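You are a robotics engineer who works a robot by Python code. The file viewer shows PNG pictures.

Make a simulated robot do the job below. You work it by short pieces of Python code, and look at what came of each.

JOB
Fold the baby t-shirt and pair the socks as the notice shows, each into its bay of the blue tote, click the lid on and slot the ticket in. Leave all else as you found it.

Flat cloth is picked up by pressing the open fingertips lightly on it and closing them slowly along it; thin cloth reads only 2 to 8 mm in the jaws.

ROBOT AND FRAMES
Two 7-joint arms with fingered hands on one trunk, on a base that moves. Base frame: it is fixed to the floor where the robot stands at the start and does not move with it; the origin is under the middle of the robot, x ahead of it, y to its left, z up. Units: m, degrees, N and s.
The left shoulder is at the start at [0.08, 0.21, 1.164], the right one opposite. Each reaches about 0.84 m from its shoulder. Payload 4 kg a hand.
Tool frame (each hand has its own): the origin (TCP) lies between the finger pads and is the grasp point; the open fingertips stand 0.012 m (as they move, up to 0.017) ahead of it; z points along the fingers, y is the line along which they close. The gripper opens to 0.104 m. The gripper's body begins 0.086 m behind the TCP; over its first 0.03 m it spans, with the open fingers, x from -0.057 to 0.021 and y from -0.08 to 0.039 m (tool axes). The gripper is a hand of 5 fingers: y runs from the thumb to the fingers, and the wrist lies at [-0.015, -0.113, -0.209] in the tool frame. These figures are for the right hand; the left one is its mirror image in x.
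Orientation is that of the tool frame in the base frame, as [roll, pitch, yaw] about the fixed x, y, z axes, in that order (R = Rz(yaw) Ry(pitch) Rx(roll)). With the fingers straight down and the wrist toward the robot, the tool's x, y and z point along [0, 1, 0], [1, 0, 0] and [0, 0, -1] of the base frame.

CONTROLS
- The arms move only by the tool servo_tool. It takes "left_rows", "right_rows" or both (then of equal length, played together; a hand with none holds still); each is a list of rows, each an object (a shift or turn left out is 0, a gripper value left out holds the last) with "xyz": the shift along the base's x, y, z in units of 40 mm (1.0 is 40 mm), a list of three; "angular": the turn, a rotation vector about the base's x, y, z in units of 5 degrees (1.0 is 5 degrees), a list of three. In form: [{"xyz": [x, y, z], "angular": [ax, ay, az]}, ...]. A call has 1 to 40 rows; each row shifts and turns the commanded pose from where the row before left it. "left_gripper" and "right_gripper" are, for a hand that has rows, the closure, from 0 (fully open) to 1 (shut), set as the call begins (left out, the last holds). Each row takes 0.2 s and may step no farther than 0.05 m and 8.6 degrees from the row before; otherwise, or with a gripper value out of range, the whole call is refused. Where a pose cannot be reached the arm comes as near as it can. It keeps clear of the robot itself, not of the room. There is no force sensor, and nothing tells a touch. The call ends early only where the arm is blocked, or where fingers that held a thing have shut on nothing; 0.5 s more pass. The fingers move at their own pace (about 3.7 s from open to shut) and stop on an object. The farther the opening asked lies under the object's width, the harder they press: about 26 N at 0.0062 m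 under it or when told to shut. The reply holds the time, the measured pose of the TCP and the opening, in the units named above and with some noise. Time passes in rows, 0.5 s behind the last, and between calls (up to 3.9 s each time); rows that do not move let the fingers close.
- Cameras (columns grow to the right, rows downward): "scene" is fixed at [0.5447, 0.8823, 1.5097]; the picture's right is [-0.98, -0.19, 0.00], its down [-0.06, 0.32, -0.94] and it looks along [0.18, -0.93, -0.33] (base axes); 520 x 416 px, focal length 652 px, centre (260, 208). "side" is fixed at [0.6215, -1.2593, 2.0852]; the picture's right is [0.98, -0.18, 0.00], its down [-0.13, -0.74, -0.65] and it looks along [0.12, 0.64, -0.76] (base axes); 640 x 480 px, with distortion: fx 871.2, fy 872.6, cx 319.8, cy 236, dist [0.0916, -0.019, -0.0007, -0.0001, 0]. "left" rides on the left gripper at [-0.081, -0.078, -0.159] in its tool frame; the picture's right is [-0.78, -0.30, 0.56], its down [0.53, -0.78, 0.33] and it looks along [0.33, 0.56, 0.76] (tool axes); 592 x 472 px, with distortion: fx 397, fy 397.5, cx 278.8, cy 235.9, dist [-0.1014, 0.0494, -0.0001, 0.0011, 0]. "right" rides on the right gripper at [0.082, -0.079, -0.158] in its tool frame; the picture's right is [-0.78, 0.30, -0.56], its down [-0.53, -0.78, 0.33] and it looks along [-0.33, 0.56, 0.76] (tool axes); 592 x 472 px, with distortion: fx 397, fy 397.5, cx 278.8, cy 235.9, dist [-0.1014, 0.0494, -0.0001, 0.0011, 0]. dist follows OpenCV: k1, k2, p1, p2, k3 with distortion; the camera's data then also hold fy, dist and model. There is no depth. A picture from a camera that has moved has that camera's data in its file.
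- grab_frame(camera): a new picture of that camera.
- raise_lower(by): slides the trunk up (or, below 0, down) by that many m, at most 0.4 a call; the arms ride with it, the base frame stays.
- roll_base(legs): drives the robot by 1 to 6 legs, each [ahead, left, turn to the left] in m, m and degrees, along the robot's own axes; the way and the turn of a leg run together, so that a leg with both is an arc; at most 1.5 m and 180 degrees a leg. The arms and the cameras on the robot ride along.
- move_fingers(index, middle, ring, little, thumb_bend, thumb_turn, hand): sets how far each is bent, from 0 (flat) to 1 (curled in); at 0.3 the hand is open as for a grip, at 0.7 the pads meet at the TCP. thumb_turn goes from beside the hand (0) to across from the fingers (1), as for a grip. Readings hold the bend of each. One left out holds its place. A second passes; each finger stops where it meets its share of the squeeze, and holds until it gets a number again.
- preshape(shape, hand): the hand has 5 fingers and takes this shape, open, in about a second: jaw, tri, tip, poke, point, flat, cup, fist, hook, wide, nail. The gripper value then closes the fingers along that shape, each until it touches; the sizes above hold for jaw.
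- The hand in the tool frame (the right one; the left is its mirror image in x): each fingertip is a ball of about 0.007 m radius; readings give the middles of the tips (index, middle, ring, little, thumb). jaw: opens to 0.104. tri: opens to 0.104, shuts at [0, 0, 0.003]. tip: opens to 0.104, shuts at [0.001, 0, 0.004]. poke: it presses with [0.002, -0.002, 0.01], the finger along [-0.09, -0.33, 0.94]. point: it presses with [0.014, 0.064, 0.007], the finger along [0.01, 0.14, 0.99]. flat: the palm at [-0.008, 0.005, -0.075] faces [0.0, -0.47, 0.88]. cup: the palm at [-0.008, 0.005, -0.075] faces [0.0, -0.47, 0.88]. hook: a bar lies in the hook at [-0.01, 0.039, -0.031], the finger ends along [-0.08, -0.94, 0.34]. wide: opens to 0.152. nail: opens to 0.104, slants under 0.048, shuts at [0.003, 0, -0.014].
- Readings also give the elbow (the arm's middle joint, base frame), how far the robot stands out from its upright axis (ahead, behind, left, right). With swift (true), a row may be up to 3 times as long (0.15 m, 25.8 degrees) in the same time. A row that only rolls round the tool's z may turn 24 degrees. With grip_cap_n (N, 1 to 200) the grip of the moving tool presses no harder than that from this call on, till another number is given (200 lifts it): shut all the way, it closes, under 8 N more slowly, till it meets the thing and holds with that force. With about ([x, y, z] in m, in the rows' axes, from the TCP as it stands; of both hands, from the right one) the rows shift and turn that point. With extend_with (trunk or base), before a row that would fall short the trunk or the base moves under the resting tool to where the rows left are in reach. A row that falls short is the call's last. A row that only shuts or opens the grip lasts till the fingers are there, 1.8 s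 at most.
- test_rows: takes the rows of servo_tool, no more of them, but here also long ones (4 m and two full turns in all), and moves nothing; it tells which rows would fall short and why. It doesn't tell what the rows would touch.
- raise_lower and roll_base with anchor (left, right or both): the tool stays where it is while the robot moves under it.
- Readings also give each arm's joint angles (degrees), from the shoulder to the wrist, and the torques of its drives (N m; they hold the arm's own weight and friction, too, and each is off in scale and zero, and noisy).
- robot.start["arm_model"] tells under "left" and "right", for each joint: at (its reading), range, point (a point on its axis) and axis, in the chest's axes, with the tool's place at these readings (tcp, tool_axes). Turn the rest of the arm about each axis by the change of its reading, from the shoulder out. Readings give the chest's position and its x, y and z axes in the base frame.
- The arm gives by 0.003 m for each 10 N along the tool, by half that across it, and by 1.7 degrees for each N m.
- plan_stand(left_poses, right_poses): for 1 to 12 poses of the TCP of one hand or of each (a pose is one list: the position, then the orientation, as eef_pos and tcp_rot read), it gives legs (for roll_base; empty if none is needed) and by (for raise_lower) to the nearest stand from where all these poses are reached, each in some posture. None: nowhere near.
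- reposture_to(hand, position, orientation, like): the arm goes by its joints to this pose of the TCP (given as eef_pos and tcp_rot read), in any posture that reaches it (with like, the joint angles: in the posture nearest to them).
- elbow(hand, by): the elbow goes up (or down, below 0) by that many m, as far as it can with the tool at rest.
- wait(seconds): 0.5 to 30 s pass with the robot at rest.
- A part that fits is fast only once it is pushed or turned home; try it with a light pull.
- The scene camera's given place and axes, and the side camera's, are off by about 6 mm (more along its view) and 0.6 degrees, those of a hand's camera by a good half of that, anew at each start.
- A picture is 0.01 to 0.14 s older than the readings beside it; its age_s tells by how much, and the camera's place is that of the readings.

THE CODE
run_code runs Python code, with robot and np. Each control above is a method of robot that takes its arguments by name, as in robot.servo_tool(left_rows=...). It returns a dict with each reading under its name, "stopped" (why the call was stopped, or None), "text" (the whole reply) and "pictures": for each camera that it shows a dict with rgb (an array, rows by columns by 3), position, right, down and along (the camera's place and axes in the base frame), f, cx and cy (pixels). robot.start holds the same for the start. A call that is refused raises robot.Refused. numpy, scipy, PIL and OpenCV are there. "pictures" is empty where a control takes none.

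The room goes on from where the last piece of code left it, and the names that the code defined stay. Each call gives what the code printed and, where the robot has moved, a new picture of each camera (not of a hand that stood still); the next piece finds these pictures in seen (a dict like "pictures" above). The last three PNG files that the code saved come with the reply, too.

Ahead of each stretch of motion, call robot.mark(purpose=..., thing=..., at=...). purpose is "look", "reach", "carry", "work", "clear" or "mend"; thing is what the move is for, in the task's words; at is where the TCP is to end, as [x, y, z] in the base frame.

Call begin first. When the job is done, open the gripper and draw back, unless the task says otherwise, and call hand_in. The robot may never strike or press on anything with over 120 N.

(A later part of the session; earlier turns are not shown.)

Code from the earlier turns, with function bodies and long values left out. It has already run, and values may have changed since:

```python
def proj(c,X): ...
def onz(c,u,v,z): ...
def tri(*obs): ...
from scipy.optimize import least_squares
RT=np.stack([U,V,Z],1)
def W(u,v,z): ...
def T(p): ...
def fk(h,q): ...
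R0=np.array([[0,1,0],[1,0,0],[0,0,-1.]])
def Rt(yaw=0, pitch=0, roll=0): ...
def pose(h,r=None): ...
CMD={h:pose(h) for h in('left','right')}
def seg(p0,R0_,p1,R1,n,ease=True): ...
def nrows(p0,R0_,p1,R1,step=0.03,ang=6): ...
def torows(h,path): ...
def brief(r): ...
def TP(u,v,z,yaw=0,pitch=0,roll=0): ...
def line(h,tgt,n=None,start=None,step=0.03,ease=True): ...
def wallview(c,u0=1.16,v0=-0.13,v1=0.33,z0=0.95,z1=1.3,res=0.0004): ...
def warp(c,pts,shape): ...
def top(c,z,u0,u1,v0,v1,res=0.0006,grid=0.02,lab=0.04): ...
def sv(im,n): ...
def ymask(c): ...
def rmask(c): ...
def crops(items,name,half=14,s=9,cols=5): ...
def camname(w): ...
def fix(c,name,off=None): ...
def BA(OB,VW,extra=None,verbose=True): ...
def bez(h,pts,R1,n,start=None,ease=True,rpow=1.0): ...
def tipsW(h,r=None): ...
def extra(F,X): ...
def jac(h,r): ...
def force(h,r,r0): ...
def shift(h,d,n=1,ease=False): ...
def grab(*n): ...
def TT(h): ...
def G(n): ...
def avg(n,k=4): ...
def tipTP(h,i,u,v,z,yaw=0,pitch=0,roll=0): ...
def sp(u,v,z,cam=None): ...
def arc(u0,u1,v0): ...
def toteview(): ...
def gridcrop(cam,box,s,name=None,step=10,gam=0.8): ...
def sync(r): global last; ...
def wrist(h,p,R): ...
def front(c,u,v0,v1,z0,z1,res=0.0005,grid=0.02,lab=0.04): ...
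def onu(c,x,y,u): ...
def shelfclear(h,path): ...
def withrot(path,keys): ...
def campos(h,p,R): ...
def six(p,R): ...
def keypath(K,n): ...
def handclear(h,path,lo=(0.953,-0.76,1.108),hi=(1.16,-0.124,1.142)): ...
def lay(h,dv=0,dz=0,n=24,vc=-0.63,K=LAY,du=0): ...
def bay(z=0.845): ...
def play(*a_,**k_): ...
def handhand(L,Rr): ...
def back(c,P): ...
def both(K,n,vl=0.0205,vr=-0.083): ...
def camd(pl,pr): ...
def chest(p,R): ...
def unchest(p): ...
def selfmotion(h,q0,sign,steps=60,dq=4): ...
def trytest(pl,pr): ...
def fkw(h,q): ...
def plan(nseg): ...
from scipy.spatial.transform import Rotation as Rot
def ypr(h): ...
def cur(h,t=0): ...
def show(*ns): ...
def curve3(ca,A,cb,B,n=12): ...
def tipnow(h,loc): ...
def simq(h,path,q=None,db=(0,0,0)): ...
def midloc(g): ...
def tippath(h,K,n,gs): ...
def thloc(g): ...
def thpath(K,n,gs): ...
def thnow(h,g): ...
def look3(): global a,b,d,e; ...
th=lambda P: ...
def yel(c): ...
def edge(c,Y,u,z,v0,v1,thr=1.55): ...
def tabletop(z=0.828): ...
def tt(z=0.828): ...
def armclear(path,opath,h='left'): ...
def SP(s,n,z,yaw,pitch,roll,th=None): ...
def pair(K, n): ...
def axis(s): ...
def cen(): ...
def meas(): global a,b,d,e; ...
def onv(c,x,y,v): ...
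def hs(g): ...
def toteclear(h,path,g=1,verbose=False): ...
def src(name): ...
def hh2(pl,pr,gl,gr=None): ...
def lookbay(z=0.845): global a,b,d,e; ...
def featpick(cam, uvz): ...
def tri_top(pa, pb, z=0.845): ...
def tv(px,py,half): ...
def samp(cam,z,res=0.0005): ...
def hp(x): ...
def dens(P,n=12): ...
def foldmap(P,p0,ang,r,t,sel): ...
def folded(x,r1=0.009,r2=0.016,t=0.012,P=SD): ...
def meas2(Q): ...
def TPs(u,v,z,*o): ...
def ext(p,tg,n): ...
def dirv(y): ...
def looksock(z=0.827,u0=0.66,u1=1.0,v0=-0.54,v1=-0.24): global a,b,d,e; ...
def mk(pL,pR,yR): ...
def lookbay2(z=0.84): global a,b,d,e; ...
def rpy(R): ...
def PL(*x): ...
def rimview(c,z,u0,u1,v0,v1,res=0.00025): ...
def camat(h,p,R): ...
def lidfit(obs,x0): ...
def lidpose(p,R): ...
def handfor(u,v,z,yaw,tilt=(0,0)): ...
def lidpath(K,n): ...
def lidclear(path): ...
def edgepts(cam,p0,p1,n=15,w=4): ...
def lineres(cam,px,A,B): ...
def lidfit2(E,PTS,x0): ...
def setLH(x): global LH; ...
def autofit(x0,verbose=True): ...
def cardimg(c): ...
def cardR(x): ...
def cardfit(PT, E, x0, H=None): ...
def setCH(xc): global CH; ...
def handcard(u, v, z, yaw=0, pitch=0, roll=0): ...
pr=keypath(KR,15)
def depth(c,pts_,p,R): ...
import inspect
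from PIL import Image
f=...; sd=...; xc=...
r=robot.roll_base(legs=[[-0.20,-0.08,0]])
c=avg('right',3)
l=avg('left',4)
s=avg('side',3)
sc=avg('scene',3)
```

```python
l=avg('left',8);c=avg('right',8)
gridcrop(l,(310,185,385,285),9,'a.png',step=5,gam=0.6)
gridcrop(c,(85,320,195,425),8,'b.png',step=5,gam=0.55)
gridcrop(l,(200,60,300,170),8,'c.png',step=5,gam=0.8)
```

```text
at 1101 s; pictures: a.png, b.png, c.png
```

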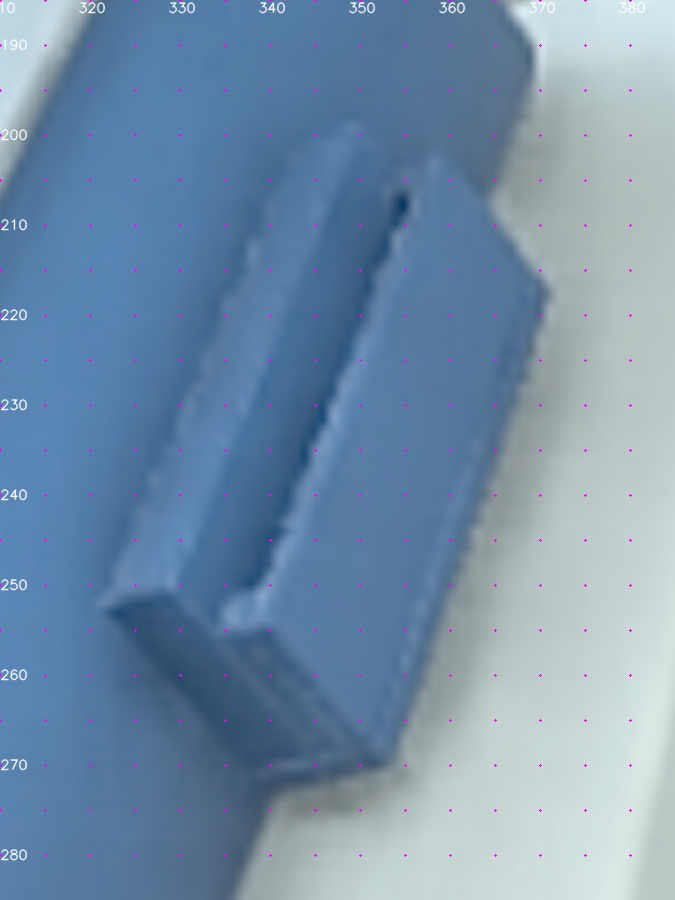

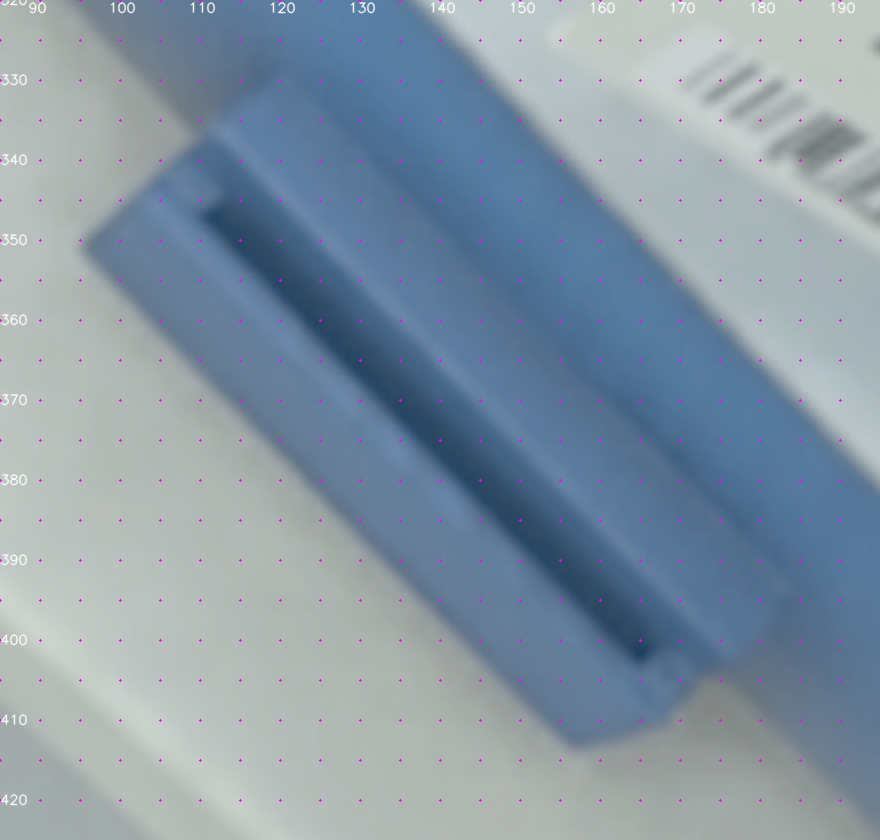

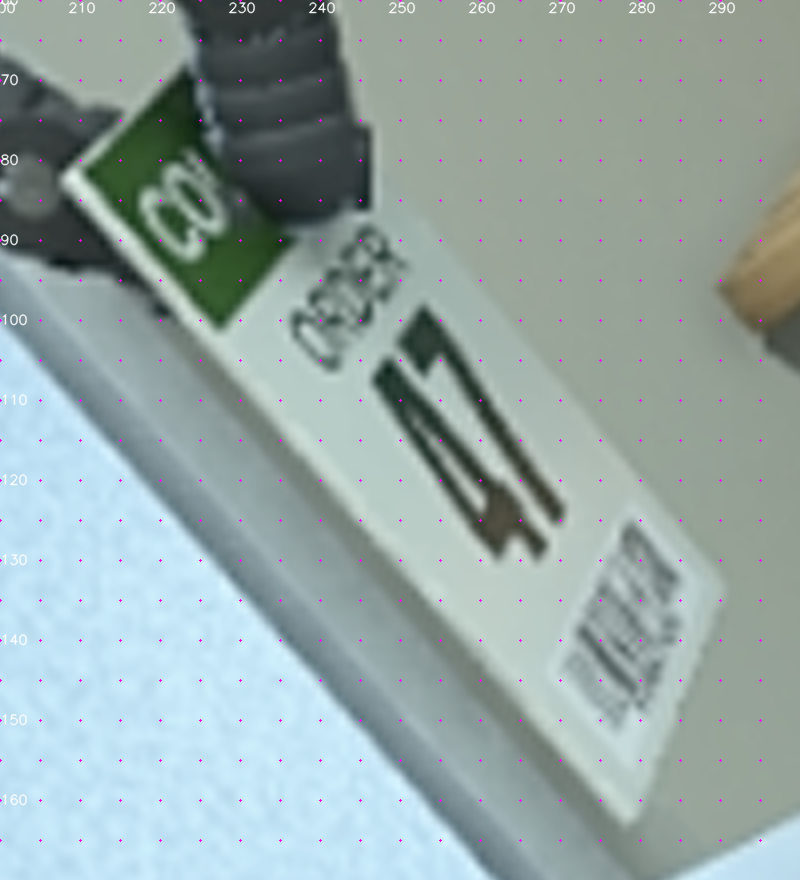

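```python
def pk(x,k):
    ub,vc,yaw,g,t,w,zb,zf,z0=x[:9]
    d={'BL':(0,w+t,zb),'BR':(0,-w-t,zb),'FL':(-g-t,w+t,zf),'FR':(-g-t,-w-t,zf),'OL':(-g-t,w+t,z0),'OR':(-g-t,-w-t,z0),'SL':(0,w+t,zf),'iFL':(-g,w,zf),'iFR':(-g,-w,zf),'iBL':(0,w,zf),'iBR':(0,-w,zf)}[k]
    a=np.radians(yaw);return W(ub+d[0]*np.cos(a)-d[1]*np.sin(a),vc+d[0]*np.sin(a)+d[1]*np.cos(a),d[2])
PO=[(l,'BL',(328.9,250.8)),(l,'BR',(349.5,198.8)),(l,'FL',(339.8,255)),(l,'FR',(359,202.3)),(l,'OL',(353,270)),(l,'OR',(371,217.3)),(l,'SL',(334.3,255.5)),(l,'iFL',(338.3,250.5)),(l,'iFR',(355.8,206.3)),
(c,'BL',(111.5,336.3)),(c,'BR',(175.8,404)),(c,'FL',(103.5,344.5)),(c,'OL',(95.3,351)),(c,'OR',(157,414)),(c,'iFL',(109.8,346.3)),(c,'iFR',(165,403.3)),(c,'iBL',(113,344.3)),(c,'iBR',(168.3,401)),(c,'FR',(167.5,411))]
def pres(x,PO):return np.concatenate([np.ravel(proj(cam,pk(x,k)[None]))[:2]-px for cam,k,px in PO])
o=least_squares(pres,[0.6446,-0.628,0,0.004,0.003,0.0325,0.854,0.8455,0.822],args=(PO,),x_scale=[.001,.001,1,.001,.001,.001,.001,.001,.001])
xp=o.x;print(np.round(xp,4));print(np.round(o.fun.reshape(-1,2),1).tolist())
xc,f,sd=cardfit([(c,'TL',(225.7,272.5),1),(c,'GL',(204.3,288.7),0.7),(c,'BL',(153.3,324.5),1),(c,'BR',(232,374.3),1),(l,'TL',(209.8,81.5),1),(l,'GL',(227.5,101.5),1),(l,'BL',(279.2,162.8),1),(l,'BR',(290.7,133.5),1)],[(c,'TL','TR',(262,298)),(c,'BR','TR',(268,360.5))],[0.642,-0.628,1.033,15,0,0,0.084])
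print(np.round(xc,4),np.round(f,2),np.round(sd,4))
xc1,f,sd=cardfit([(c,'TL',(225.7,272.5),1),(c,'GL',(204.3,288.7),0.7),(c,'BL',(153.3,324.5),1),(c,'BR',(232,374.3),1)],[(c,'TL','TR',(262,298)),(c,'BR','TR',(268,360.5))],[0.642,-0.628,1.033,15,0,0,0.084],H=0.084)
print(np.round(xc1,4),np.round(f,2),np.round(sd,4))
```

```text
[ 0.6453 -0.6271 -3.3261  0.0023  0.0043  0.0328  0.8556  0.8474  0.8254]
[[0.9, -1.1], [1.5, -0.2], [0.5, -1.0], [1.4, 0.0], [0.4, -0.8], [0.7, -0.3], [0.5, -0.0], [-0.3, 1.1], [0.2, -0.1], [0.5, 0.2], [0.3, -0.9], [-0.7, 0.2], [0.0, -0.1], [-0.5, -0.3], [0.8, -1.4], [1.6, -0.5], [-0.4, -1.3], [0.1, -0.3], [-0.7, -0.3]]
[ 0.64   -0.6284  1.0338 12.0293  0.4027  0.3361  0.0837] [ 0.01 -0.27  0.3  -0.99  0.09 -0.35  0.22 -0.67  0.69 -0.17  0.28 -0.08  0.69 -0.51  0.98 -0.14  0.25  0.03 -0.1 ] [0.0002 0.0002 0.0002 0.2352 0.2034 0.1761 0.0004]
[ 0.6401 -0.6286  1.0336 12.1516  0.56    0.29    0.087 ] [ 0.01  0.02  0.31 -0.74 -0.11  0.34  0.04 -0.29  0.37  0.18  0.  ] [0.0008 0.0002 0.0011 0.3039 0.258  0.1525 0.0133]
at 1101 s; pictures: none, as the robot has not moved
```

```python
gridcrop(c,(55,230,115,310),9,'a.png',step=5,gam=0.7)
gridcrop(c,(200,400,290,470),9,'b.png',step=5,gam=0.7)
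for px in [(76.3,250.5),(297.5,109.5),(260.5,444.5)]:print(np.round(T(onz(c,*px,0.892)),4))
for px in [(0,320),(160,471)]:print(np.round(T(onz(c,*px,0.8205)),4))
for px in [(340,143),(290,245)]:print(np.round(T(onz(l,*px,0.892)),4))
for px in [(404,172),(340,430)]:print(np.round(T(onz(l,*px,0.8205)),4))
```

```text
[ 0.6606 -0.5264  0.892 ]
[ 1.0398 -0.5483  0.892 ]
[ 0.649  -0.7295  0.892 ]
[ 0.6108 -0.521   0.8205]
[ 0.606  -0.6963  0.8205]
[ 0.6502 -0.7278  0.892 ]
[ 0.6565 -0.5649  0.892 ]
[ 0.6111 -0.7369  0.8205]
[ 0.6143 -0.438   0.8205]
at 1101 s; pictures: a.png, b.png
```

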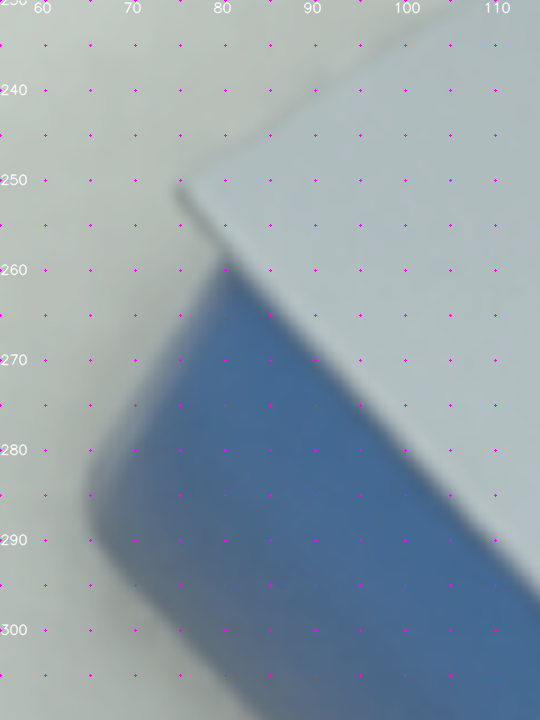

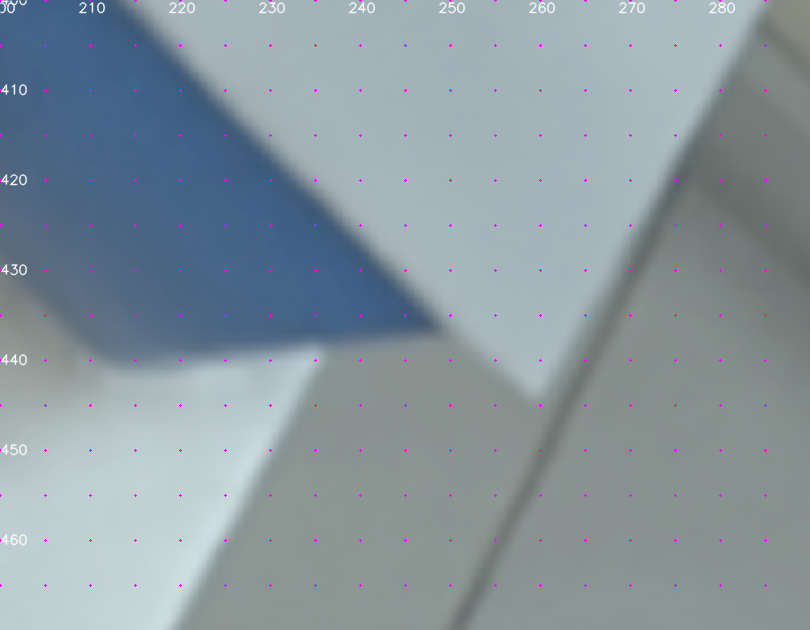

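```python
setCH(xc)
tg=handcard(0.6425,-0.627,0.863,-3.2,-0.5,0)
print(np.round(T(tg[0]),4),ypr(tg[1]))
pr=line('right',tg,n=7)
print(trytest(None,pr))
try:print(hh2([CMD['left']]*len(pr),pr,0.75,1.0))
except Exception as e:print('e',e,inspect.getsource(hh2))
```

```text
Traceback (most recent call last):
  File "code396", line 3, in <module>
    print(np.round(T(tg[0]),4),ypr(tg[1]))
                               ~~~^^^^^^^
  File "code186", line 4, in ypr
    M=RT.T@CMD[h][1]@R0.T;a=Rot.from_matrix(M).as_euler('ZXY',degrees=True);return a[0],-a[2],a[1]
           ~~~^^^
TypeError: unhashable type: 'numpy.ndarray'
at 1101 s; pictures: none, as the robot has not moved
```

```python
def ypr2(R):
    a=Rot.from_matrix(RT.T@R@R0.T).as_euler('ZXY',degrees=True);return np.round([a[0],-a[2],a[1]],2)
print(np.round(T(tg[0]),4),ypr2(tg[1]))
pr=line('right',tg,n=7)
print(trytest(None,pr))
print(hh2([CMD['left']]*len(pr),pr,0.75,1.0))
```

```text
[ 0.6415 -0.6271  0.937 ] [ 0.99  8.48 -1.  ]
every row is in reach
0.0849
at 1101 s; pictures: scene, side
```

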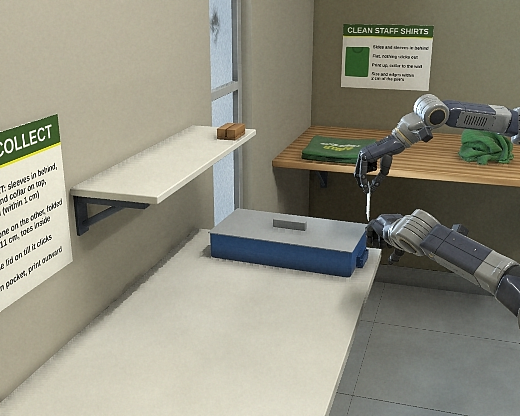

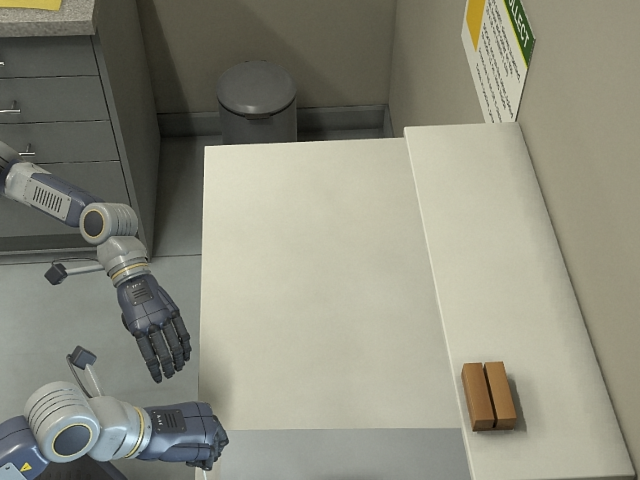

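```python
robot.mark(purpose='carry',thing='ticket',at=[float(x) for x in tg[0]])
r=play(right=pr)
l=avg('left',6);c=avg('right',6)
gridcrop(l,(270,140,385,285),6.5,'a.png',step=5,gam=0.6)
gridcrop(c,(125,255,290,410),5.5,'b.png',step=5,gam=0.6)
```

```text
t=1103.1 stopped=None
 left T=[ 0.5638 -0.44    0.9404] cmd=[ 0.5635 -0.4406  0.9404] gap=0.0273 elbowT=[ 0.267 -0.057  1.016] q=[61.1, 21.0, -97.0, 99.1, 62.4, -39.4, -45.9]
 right T=[ 0.6414 -0.6267  0.9367] cmd=[ 0.6415 -0.6271  0.937 ] gap=0.0 elbowT=[ 0.246 -0.801  1.089] q=[80.9, 45.9, -101.5, 108.2, 19.3, -56.1, 35.6]
at 1103 s; pictures: scene, right, side, a.png, b.png
```

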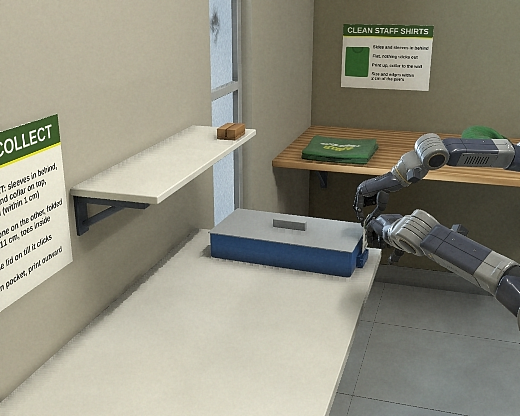

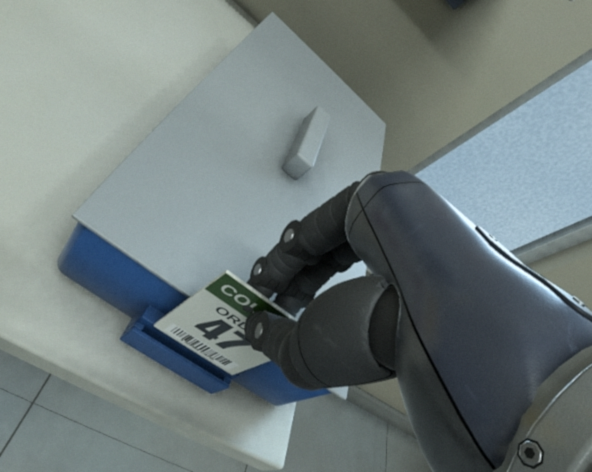

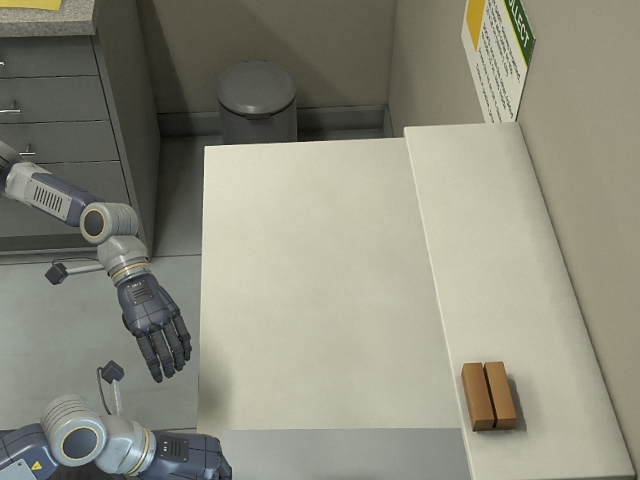

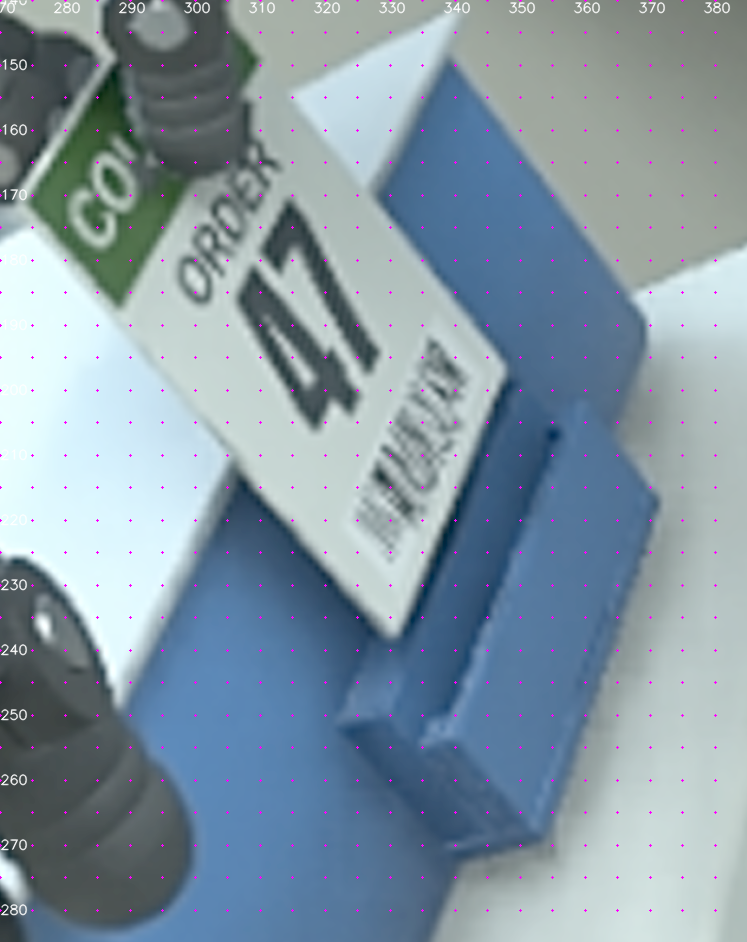

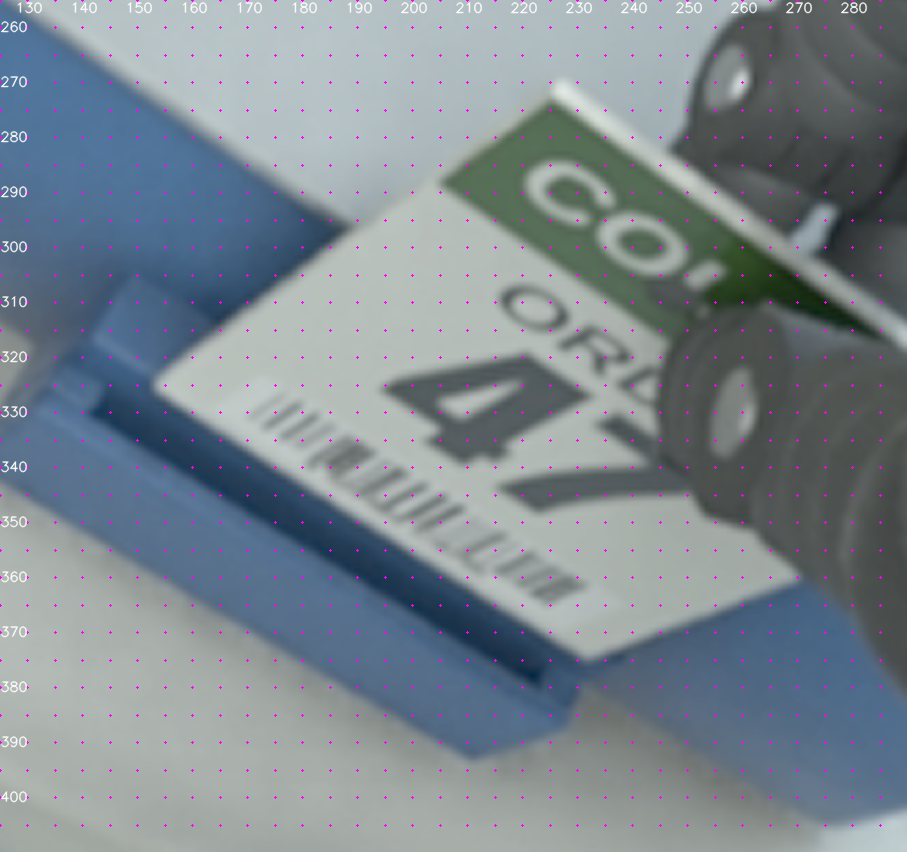

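```python
PO2=[(l,'BL',(329.2,250.3)),(l,'FL',(340,254.5)),(l,'FR',(359.2,202)),(l,'OL',(353.2,269.5)),(l,'OR',(371.3,217)),(l,'SL',(334.6,255)),(l,'iFL',(338.6,250.2)),(l,'iFR',(356,206.2)),
(c,'BL',(141.3,317)),(c,'FL',(131.3,328.5)),(c,'OR',(210.8,393.3)),(c,'iFL',(140.7,330.3)),(c,'iFR',(223,380)),(c,'iBL',(144.2,326)),(c,'FR',(227.3,387.5))]
o=least_squares(pres,xp,args=(PO2,),x_scale=[.001,.001,1,.001,.001,.001,.001,.001,.001])
xp2=o.x;print(np.round(xp2,4));print(np.round(o.fun.reshape(-1,2),1).tolist())
xc,f,sd=cardfit([(c,'TL',(225.9,272.5),1),(c,'GL',(204.7,288.3),0.7),(c,'BL',(152.7,325),1),(c,'BR',(231.8,375.3),1),(l,'TL',(274.2,170.7),1),(l,'GL',(288.3,187.3),1),(l,'BL',(330.4,238.7),1),(l,'BR',(348,197),1),(l,'GR',(309.8,150.3),0.7)],[(c,'TL','TR',(262,298)),(c,'BR','TR',(268,361.5))],[0.642,-0.628,0.947,-3,0,0,0.084])
print(np.round(xc,4),np.round(f,2),np.round(sd,4))
Rc_=cardR(xc)
for y in(0.03,0,-0.03):print(np.round(T(W(*xc[:3])+Rc_@np.array([0.001,y,-xc[6]])),4))
for k in('iFL','iBL','iFR','iBR'):print(k,np.round(T(pk(xp2,k)),4))
print('direct tri')
print(np.round(T(tri((c,152.7,325),(l,330.4,238.7))[0]),4),np.round(T(tri((c,231.8,375.3),(l,348,197))[0]),4))
print(np.round(T(tri((c,140.7,330.3),(l,338.6,250.2))[0]),4),np.round(T(tri((c,223,380),(l,356,206.2))[0]),4),np.round(T(tri((c,141.3,317),(l,329.2,250.3))[0]),4))
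gridcrop(c,(120,300,170,350),16,'a.png',step=5,gam=0.6)
gridcrop(c,(200,355,250,400),16,'b.png',step=5,gam=0.6)
```

```text
[ 0.6452 -0.6269 -3.1729  0.0026  0.0043  0.0326  0.8553  0.8477  0.8258]
[[1.3, -0.8], [1.0, -1.2], [1.6, -0.0], [0.9, -1.0], [0.7, -0.4], [0.6, -0.1], [0.1, 0.8], [0.4, -0.3], [0.4, -0.1], [0.4, 1.2], [-0.2, -0.3], [0.3, -2.7], [0.8, -1.3], [-1.2, -1.8], [-0.6, 0.2]]
[ 0.6407 -0.6266  0.9467 -3.3171 -0.277   0.0951  0.0839] [ 0.12 -0.23  0.08 -0.59  0.04 -0.22 -0.15 -0.91  0.13  0.05  0.31  0.2   0.98 -0.82  0.81 -0.24  1.08 -1.06  0.2  -0.42 -0.09] [0.0003 0.0002 0.0003 0.2403 0.257  0.1859 0.0005]
[ 0.6438 -0.5966  0.8629]
[ 0.6421 -0.6266  0.8628]
[ 0.6403 -0.6565  0.8628]
iFL [ 0.6444 -0.5942  0.8477]
iBL [ 0.647  -0.5943  0.8477]
iFR [ 0.6408 -0.6593  0.8477]
iBR [ 0.6434 -0.6594  0.8477]
direct tri
[ 0.6434 -0.5964  0.8625] [ 0.6394 -0.6563  0.863 ]
[ 0.643  -0.5942  0.8486] [ 0.6402 -0.6586  0.848 ] [ 0.6477 -0.5895  0.8554]
at 1103 s; pictures: a.png, b.png
```

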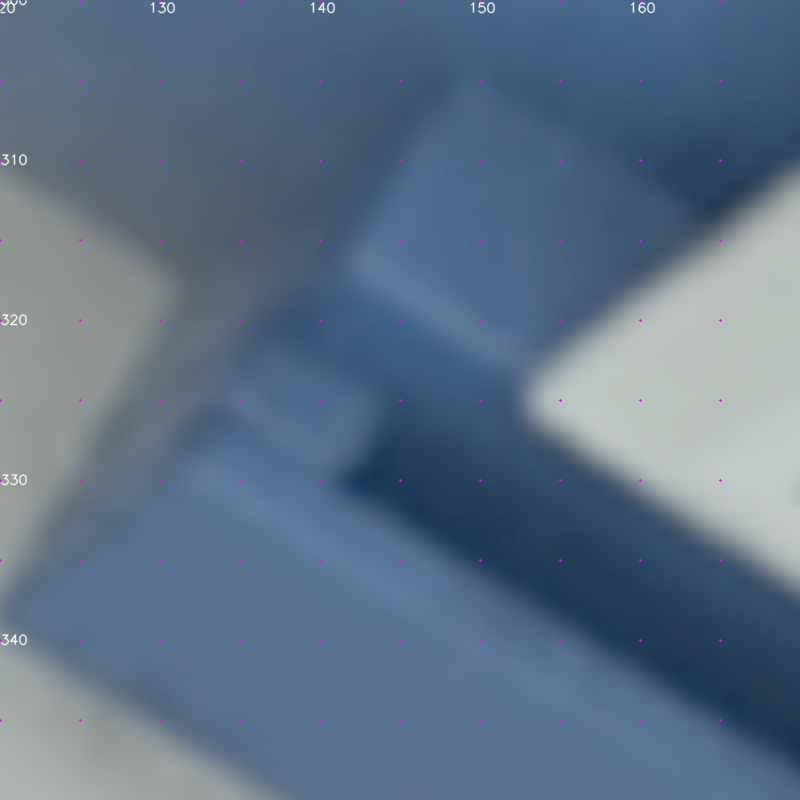

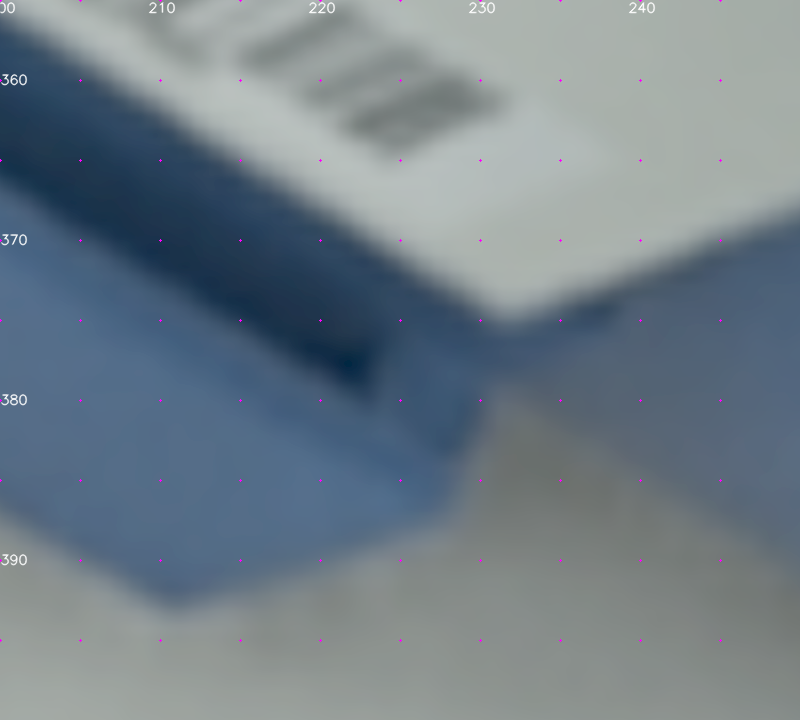

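```python
p0,Rh=CMD['right'];t0=np.array(T(p0))
offs=[(0.0004,0,-0.004),(0.0008,-0.0001,-0.008),(0.0012,-0.0002,-0.0108),(0.0024,-0.0003,-0.0118),(0.0024,-0.0003,-0.0135),(0.0024,-0.0003,-0.016),(0.0022,-0.0003,-0.019),(0.002,-0.0003,-0.0215)]
pr=[(W(*(t0+o_)),Rh) for o_ in offs]
robot.mark(purpose='work',thing='ticket',at=[float(x) for x in pr[-1][0]])
r=play(right=pr)
l=avg('left',5);c=avg('right',5)
gridcrop(l,(270,140,385,285),6.5,'a.png',step=5,gam=0.6)
gridcrop(c,(125,255,290,410),5.5,'b.png',step=5,gam=0.6)
print(r['right_joint torques'])
```

```text
t=1105.0 stopped=None
 left T=[ 0.564  -0.44    0.9403] cmd=[ 0.5635 -0.4406  0.9404] gap=0.0273 elbowT=[ 0.267 -0.057  1.016] q=[61.1, 21.0, -97.0, 99.1, 62.4, -39.4, -45.9]
 right T=[ 0.644  -0.6261  0.9152] cmd=[ 0.6435 -0.6274  0.9155] gap=0.0 elbowT=[ 0.242 -0.794  1.082] q=[81.6, 43.8, -103.5, 105.2, 17.0, -52.9, 35.4]
[0.6, 6.08, 3.51, 5.55, -0.52, 0.76, 0.04]
at 1105 s; pictures: scene, right, side, a.png, b.png
```

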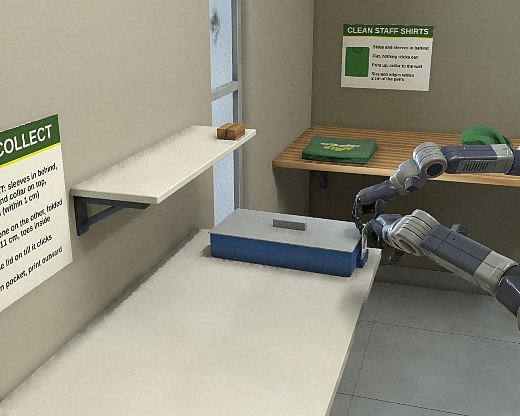

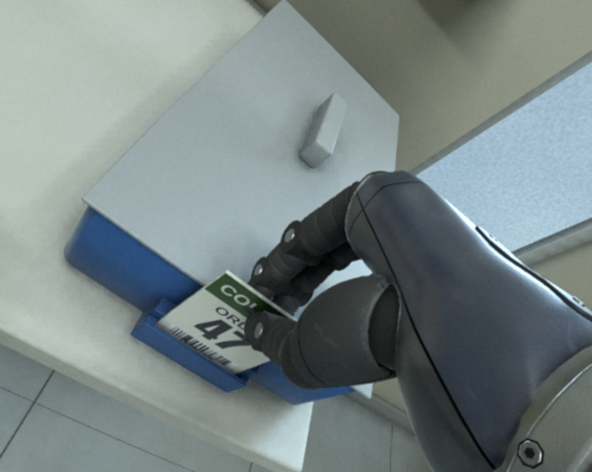

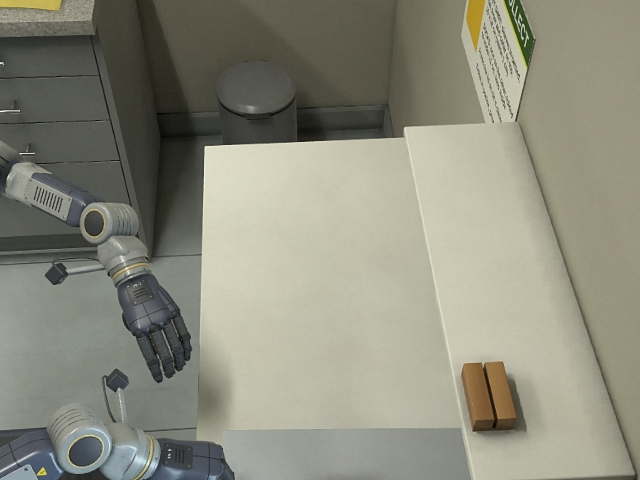

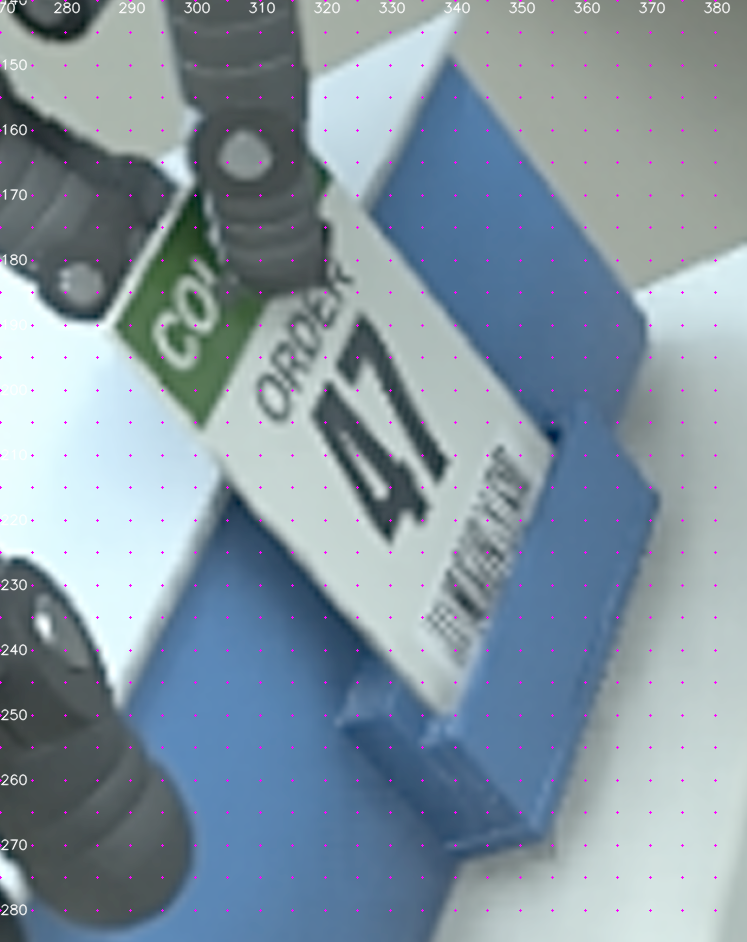

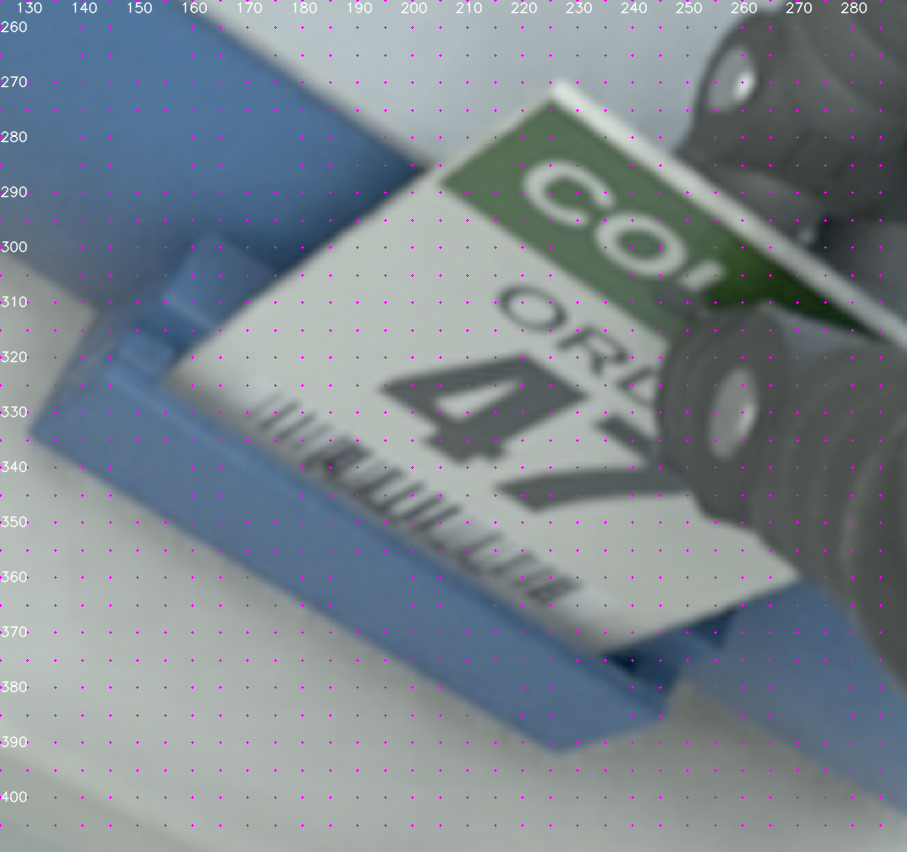

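```python
p0,Rh=CMD['right'];t0=np.array(T(p0))
offs=[(-0.0001,-0.0003,-0.003),(-0.0002,-0.0006,-0.0065),(-0.0002,-0.0008,-0.0095),(-0.0002,-0.0008,-0.0115)]
pr=[(W(*(t0+o_)),Rh) for o_ in offs]
robot.mark(purpose='work',thing='ticket',at=[float(x) for x in pr[-1][0]])
r=play(right=pr)
l=avg('left',5);c=avg('right',5)
gridcrop(l,(270,140,385,285),6.5,'a.png',step=5,gam=0.6)
gridcrop(c,(125,255,290,410),5.5,'b.png',step=5,gam=0.6)
print(r['right_joint torques'],r['right_fingertips'])
```

```text
t=1106.3 stopped=None
 left T=[ 0.564  -0.44    0.9403] cmd=[ 0.5635 -0.4406  0.9404] gap=0.0273 elbowT=[ 0.267 -0.057  1.016] q=[61.1, 21.0, -97.0, 99.1, 62.4, -39.4, -45.9]
 right T=[ 0.6436 -0.6272  0.9039] cmd=[ 0.6433 -0.6282  0.904 ] gap=0.0 elbowT=[ 0.239 -0.791  1.078] q=[82.4, 42.8, -104.8, 103.7, 15.8, -51.0, 35.2]
[0.38, 6.35, 3.48, 5.39, -0.42, 0.69, 0.02] [[0.0067, 0.0061, 0.004], [-0.0096, 0.0051, 0.0044], [-0.0249, -0.0041, -0.0658], [-0.0374, -0.0056, -0.0705], [-0.0016, -0.0047, 0.0019]]
at 1106 s; pictures: scene, right, side, a.png, b.png
```

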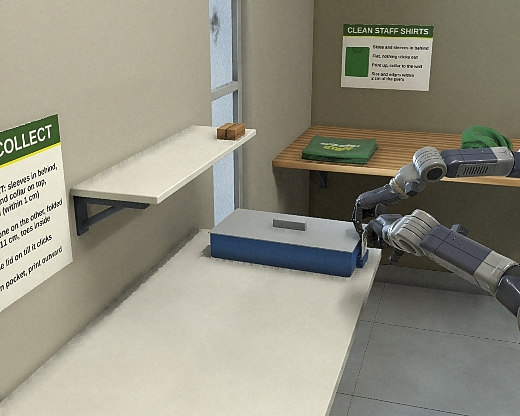

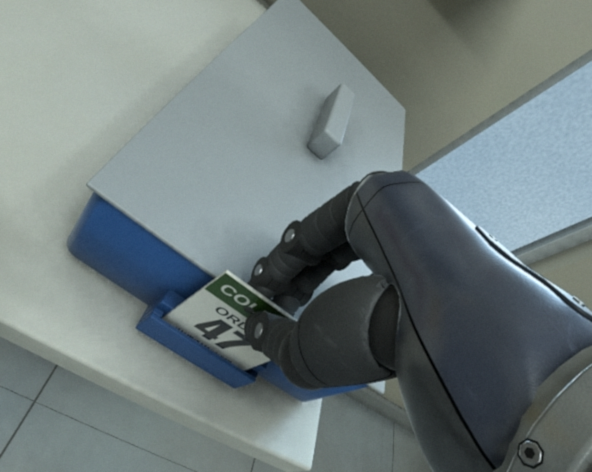

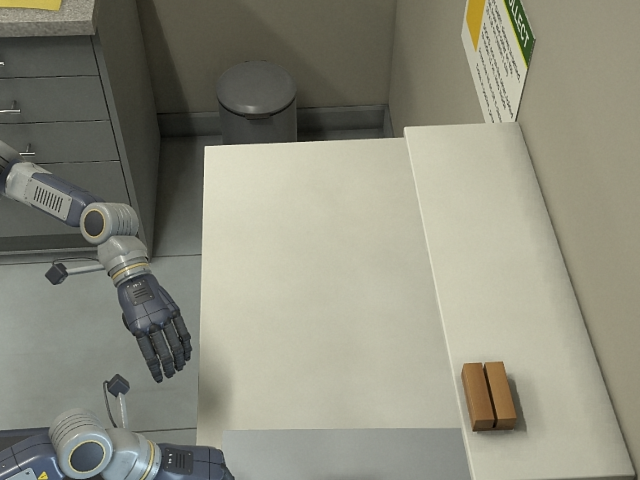

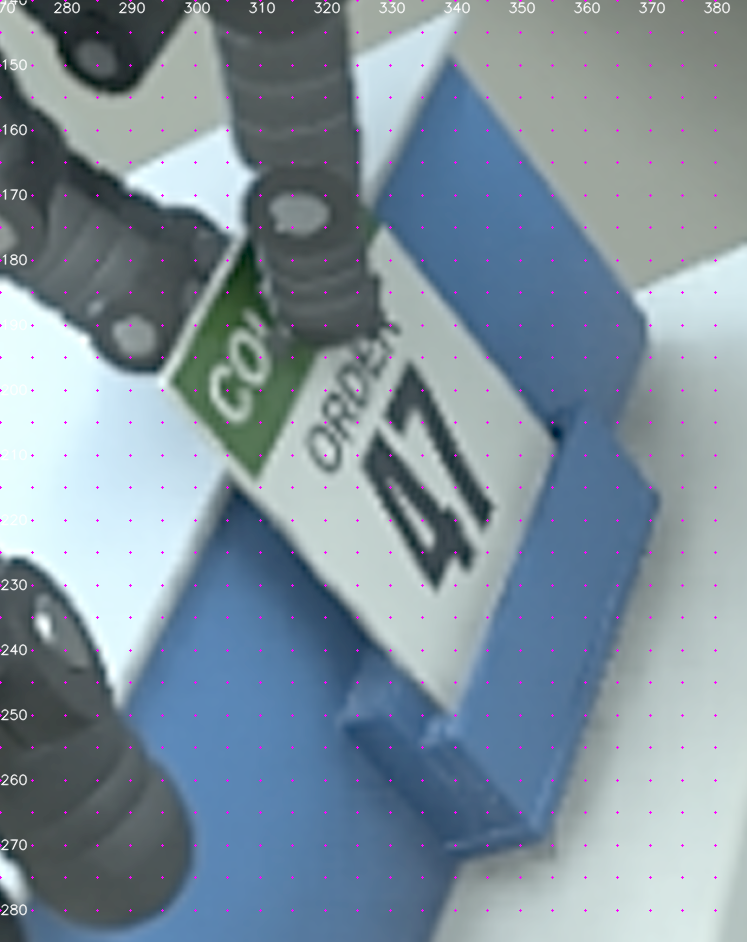

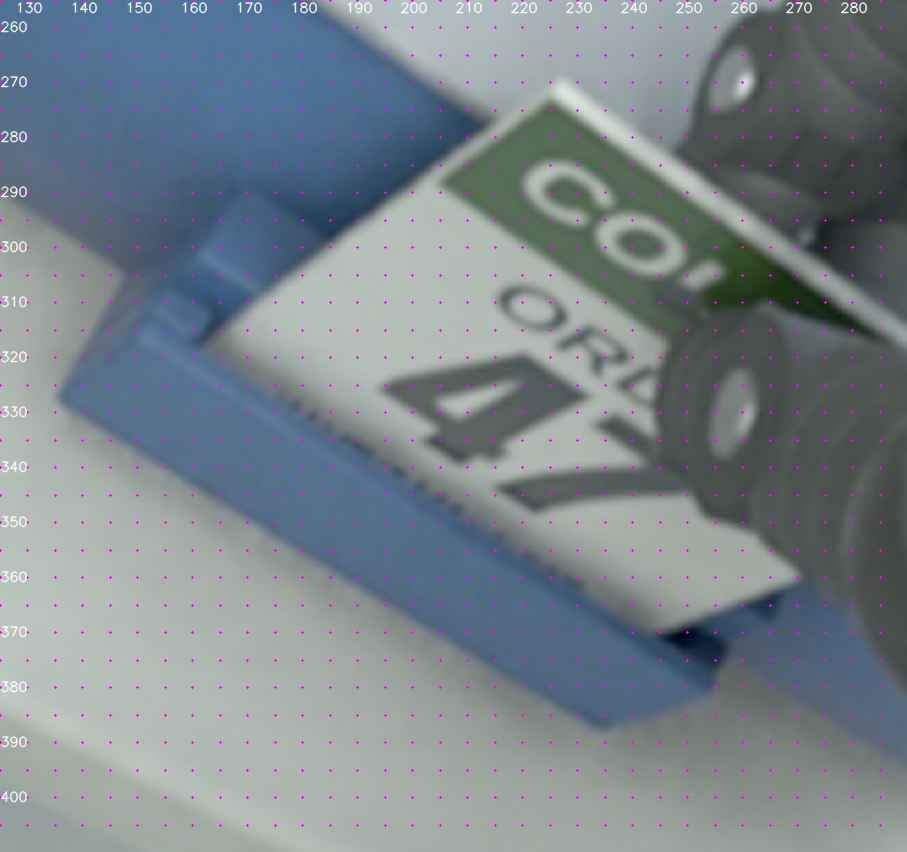

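```python
p0,Rh=CMD['right'];t0=np.array(T(p0))
offs=[(0,0,0),(0,0,0.0003),(0,0,0.001),(0,0,0.003),(0,0,0.009),(0,0,0.02),(0,0,0.032),(0,0,0.04)]
pr=[(W(*(t0+o_)),Rh) for o_ in offs]
robot.mark(purpose='clear',thing='ticket',at=[float(x) for x in pr[-1][0]])
r=play(right=pr,rg=0.7)
l=avg('left',6);c=avg('right',6)
gridcrop(l,(270,140,385,285),6.5,'a.png',step=5,gam=0.6)
gridcrop(c,(105,255,290,410),5,'b.png',step=5,gam=0.6)
```

```text
t=1109.9 stopped=None
 left T=[ 0.564  -0.44    0.9403] cmd=[ 0.5635 -0.4406  0.9404] gap=0.0273 elbowT=[ 0.266 -0.057  1.016] q=[61.1, 20.9, -97.1, 99.1, 62.5, -39.3, -46.0]
 right T=[ 0.6433 -0.6283  0.9431] cmd=[ 0.6433 -0.6282  0.944 ] gap=0.0316 elbowT=[ 0.248 -0.804  1.093] q=[80.3, 46.8, -100.4, 108.6, 20.5, -56.7, 35.5]
at 1110 s; pictures: scene, right, side, a.png, b.png
```

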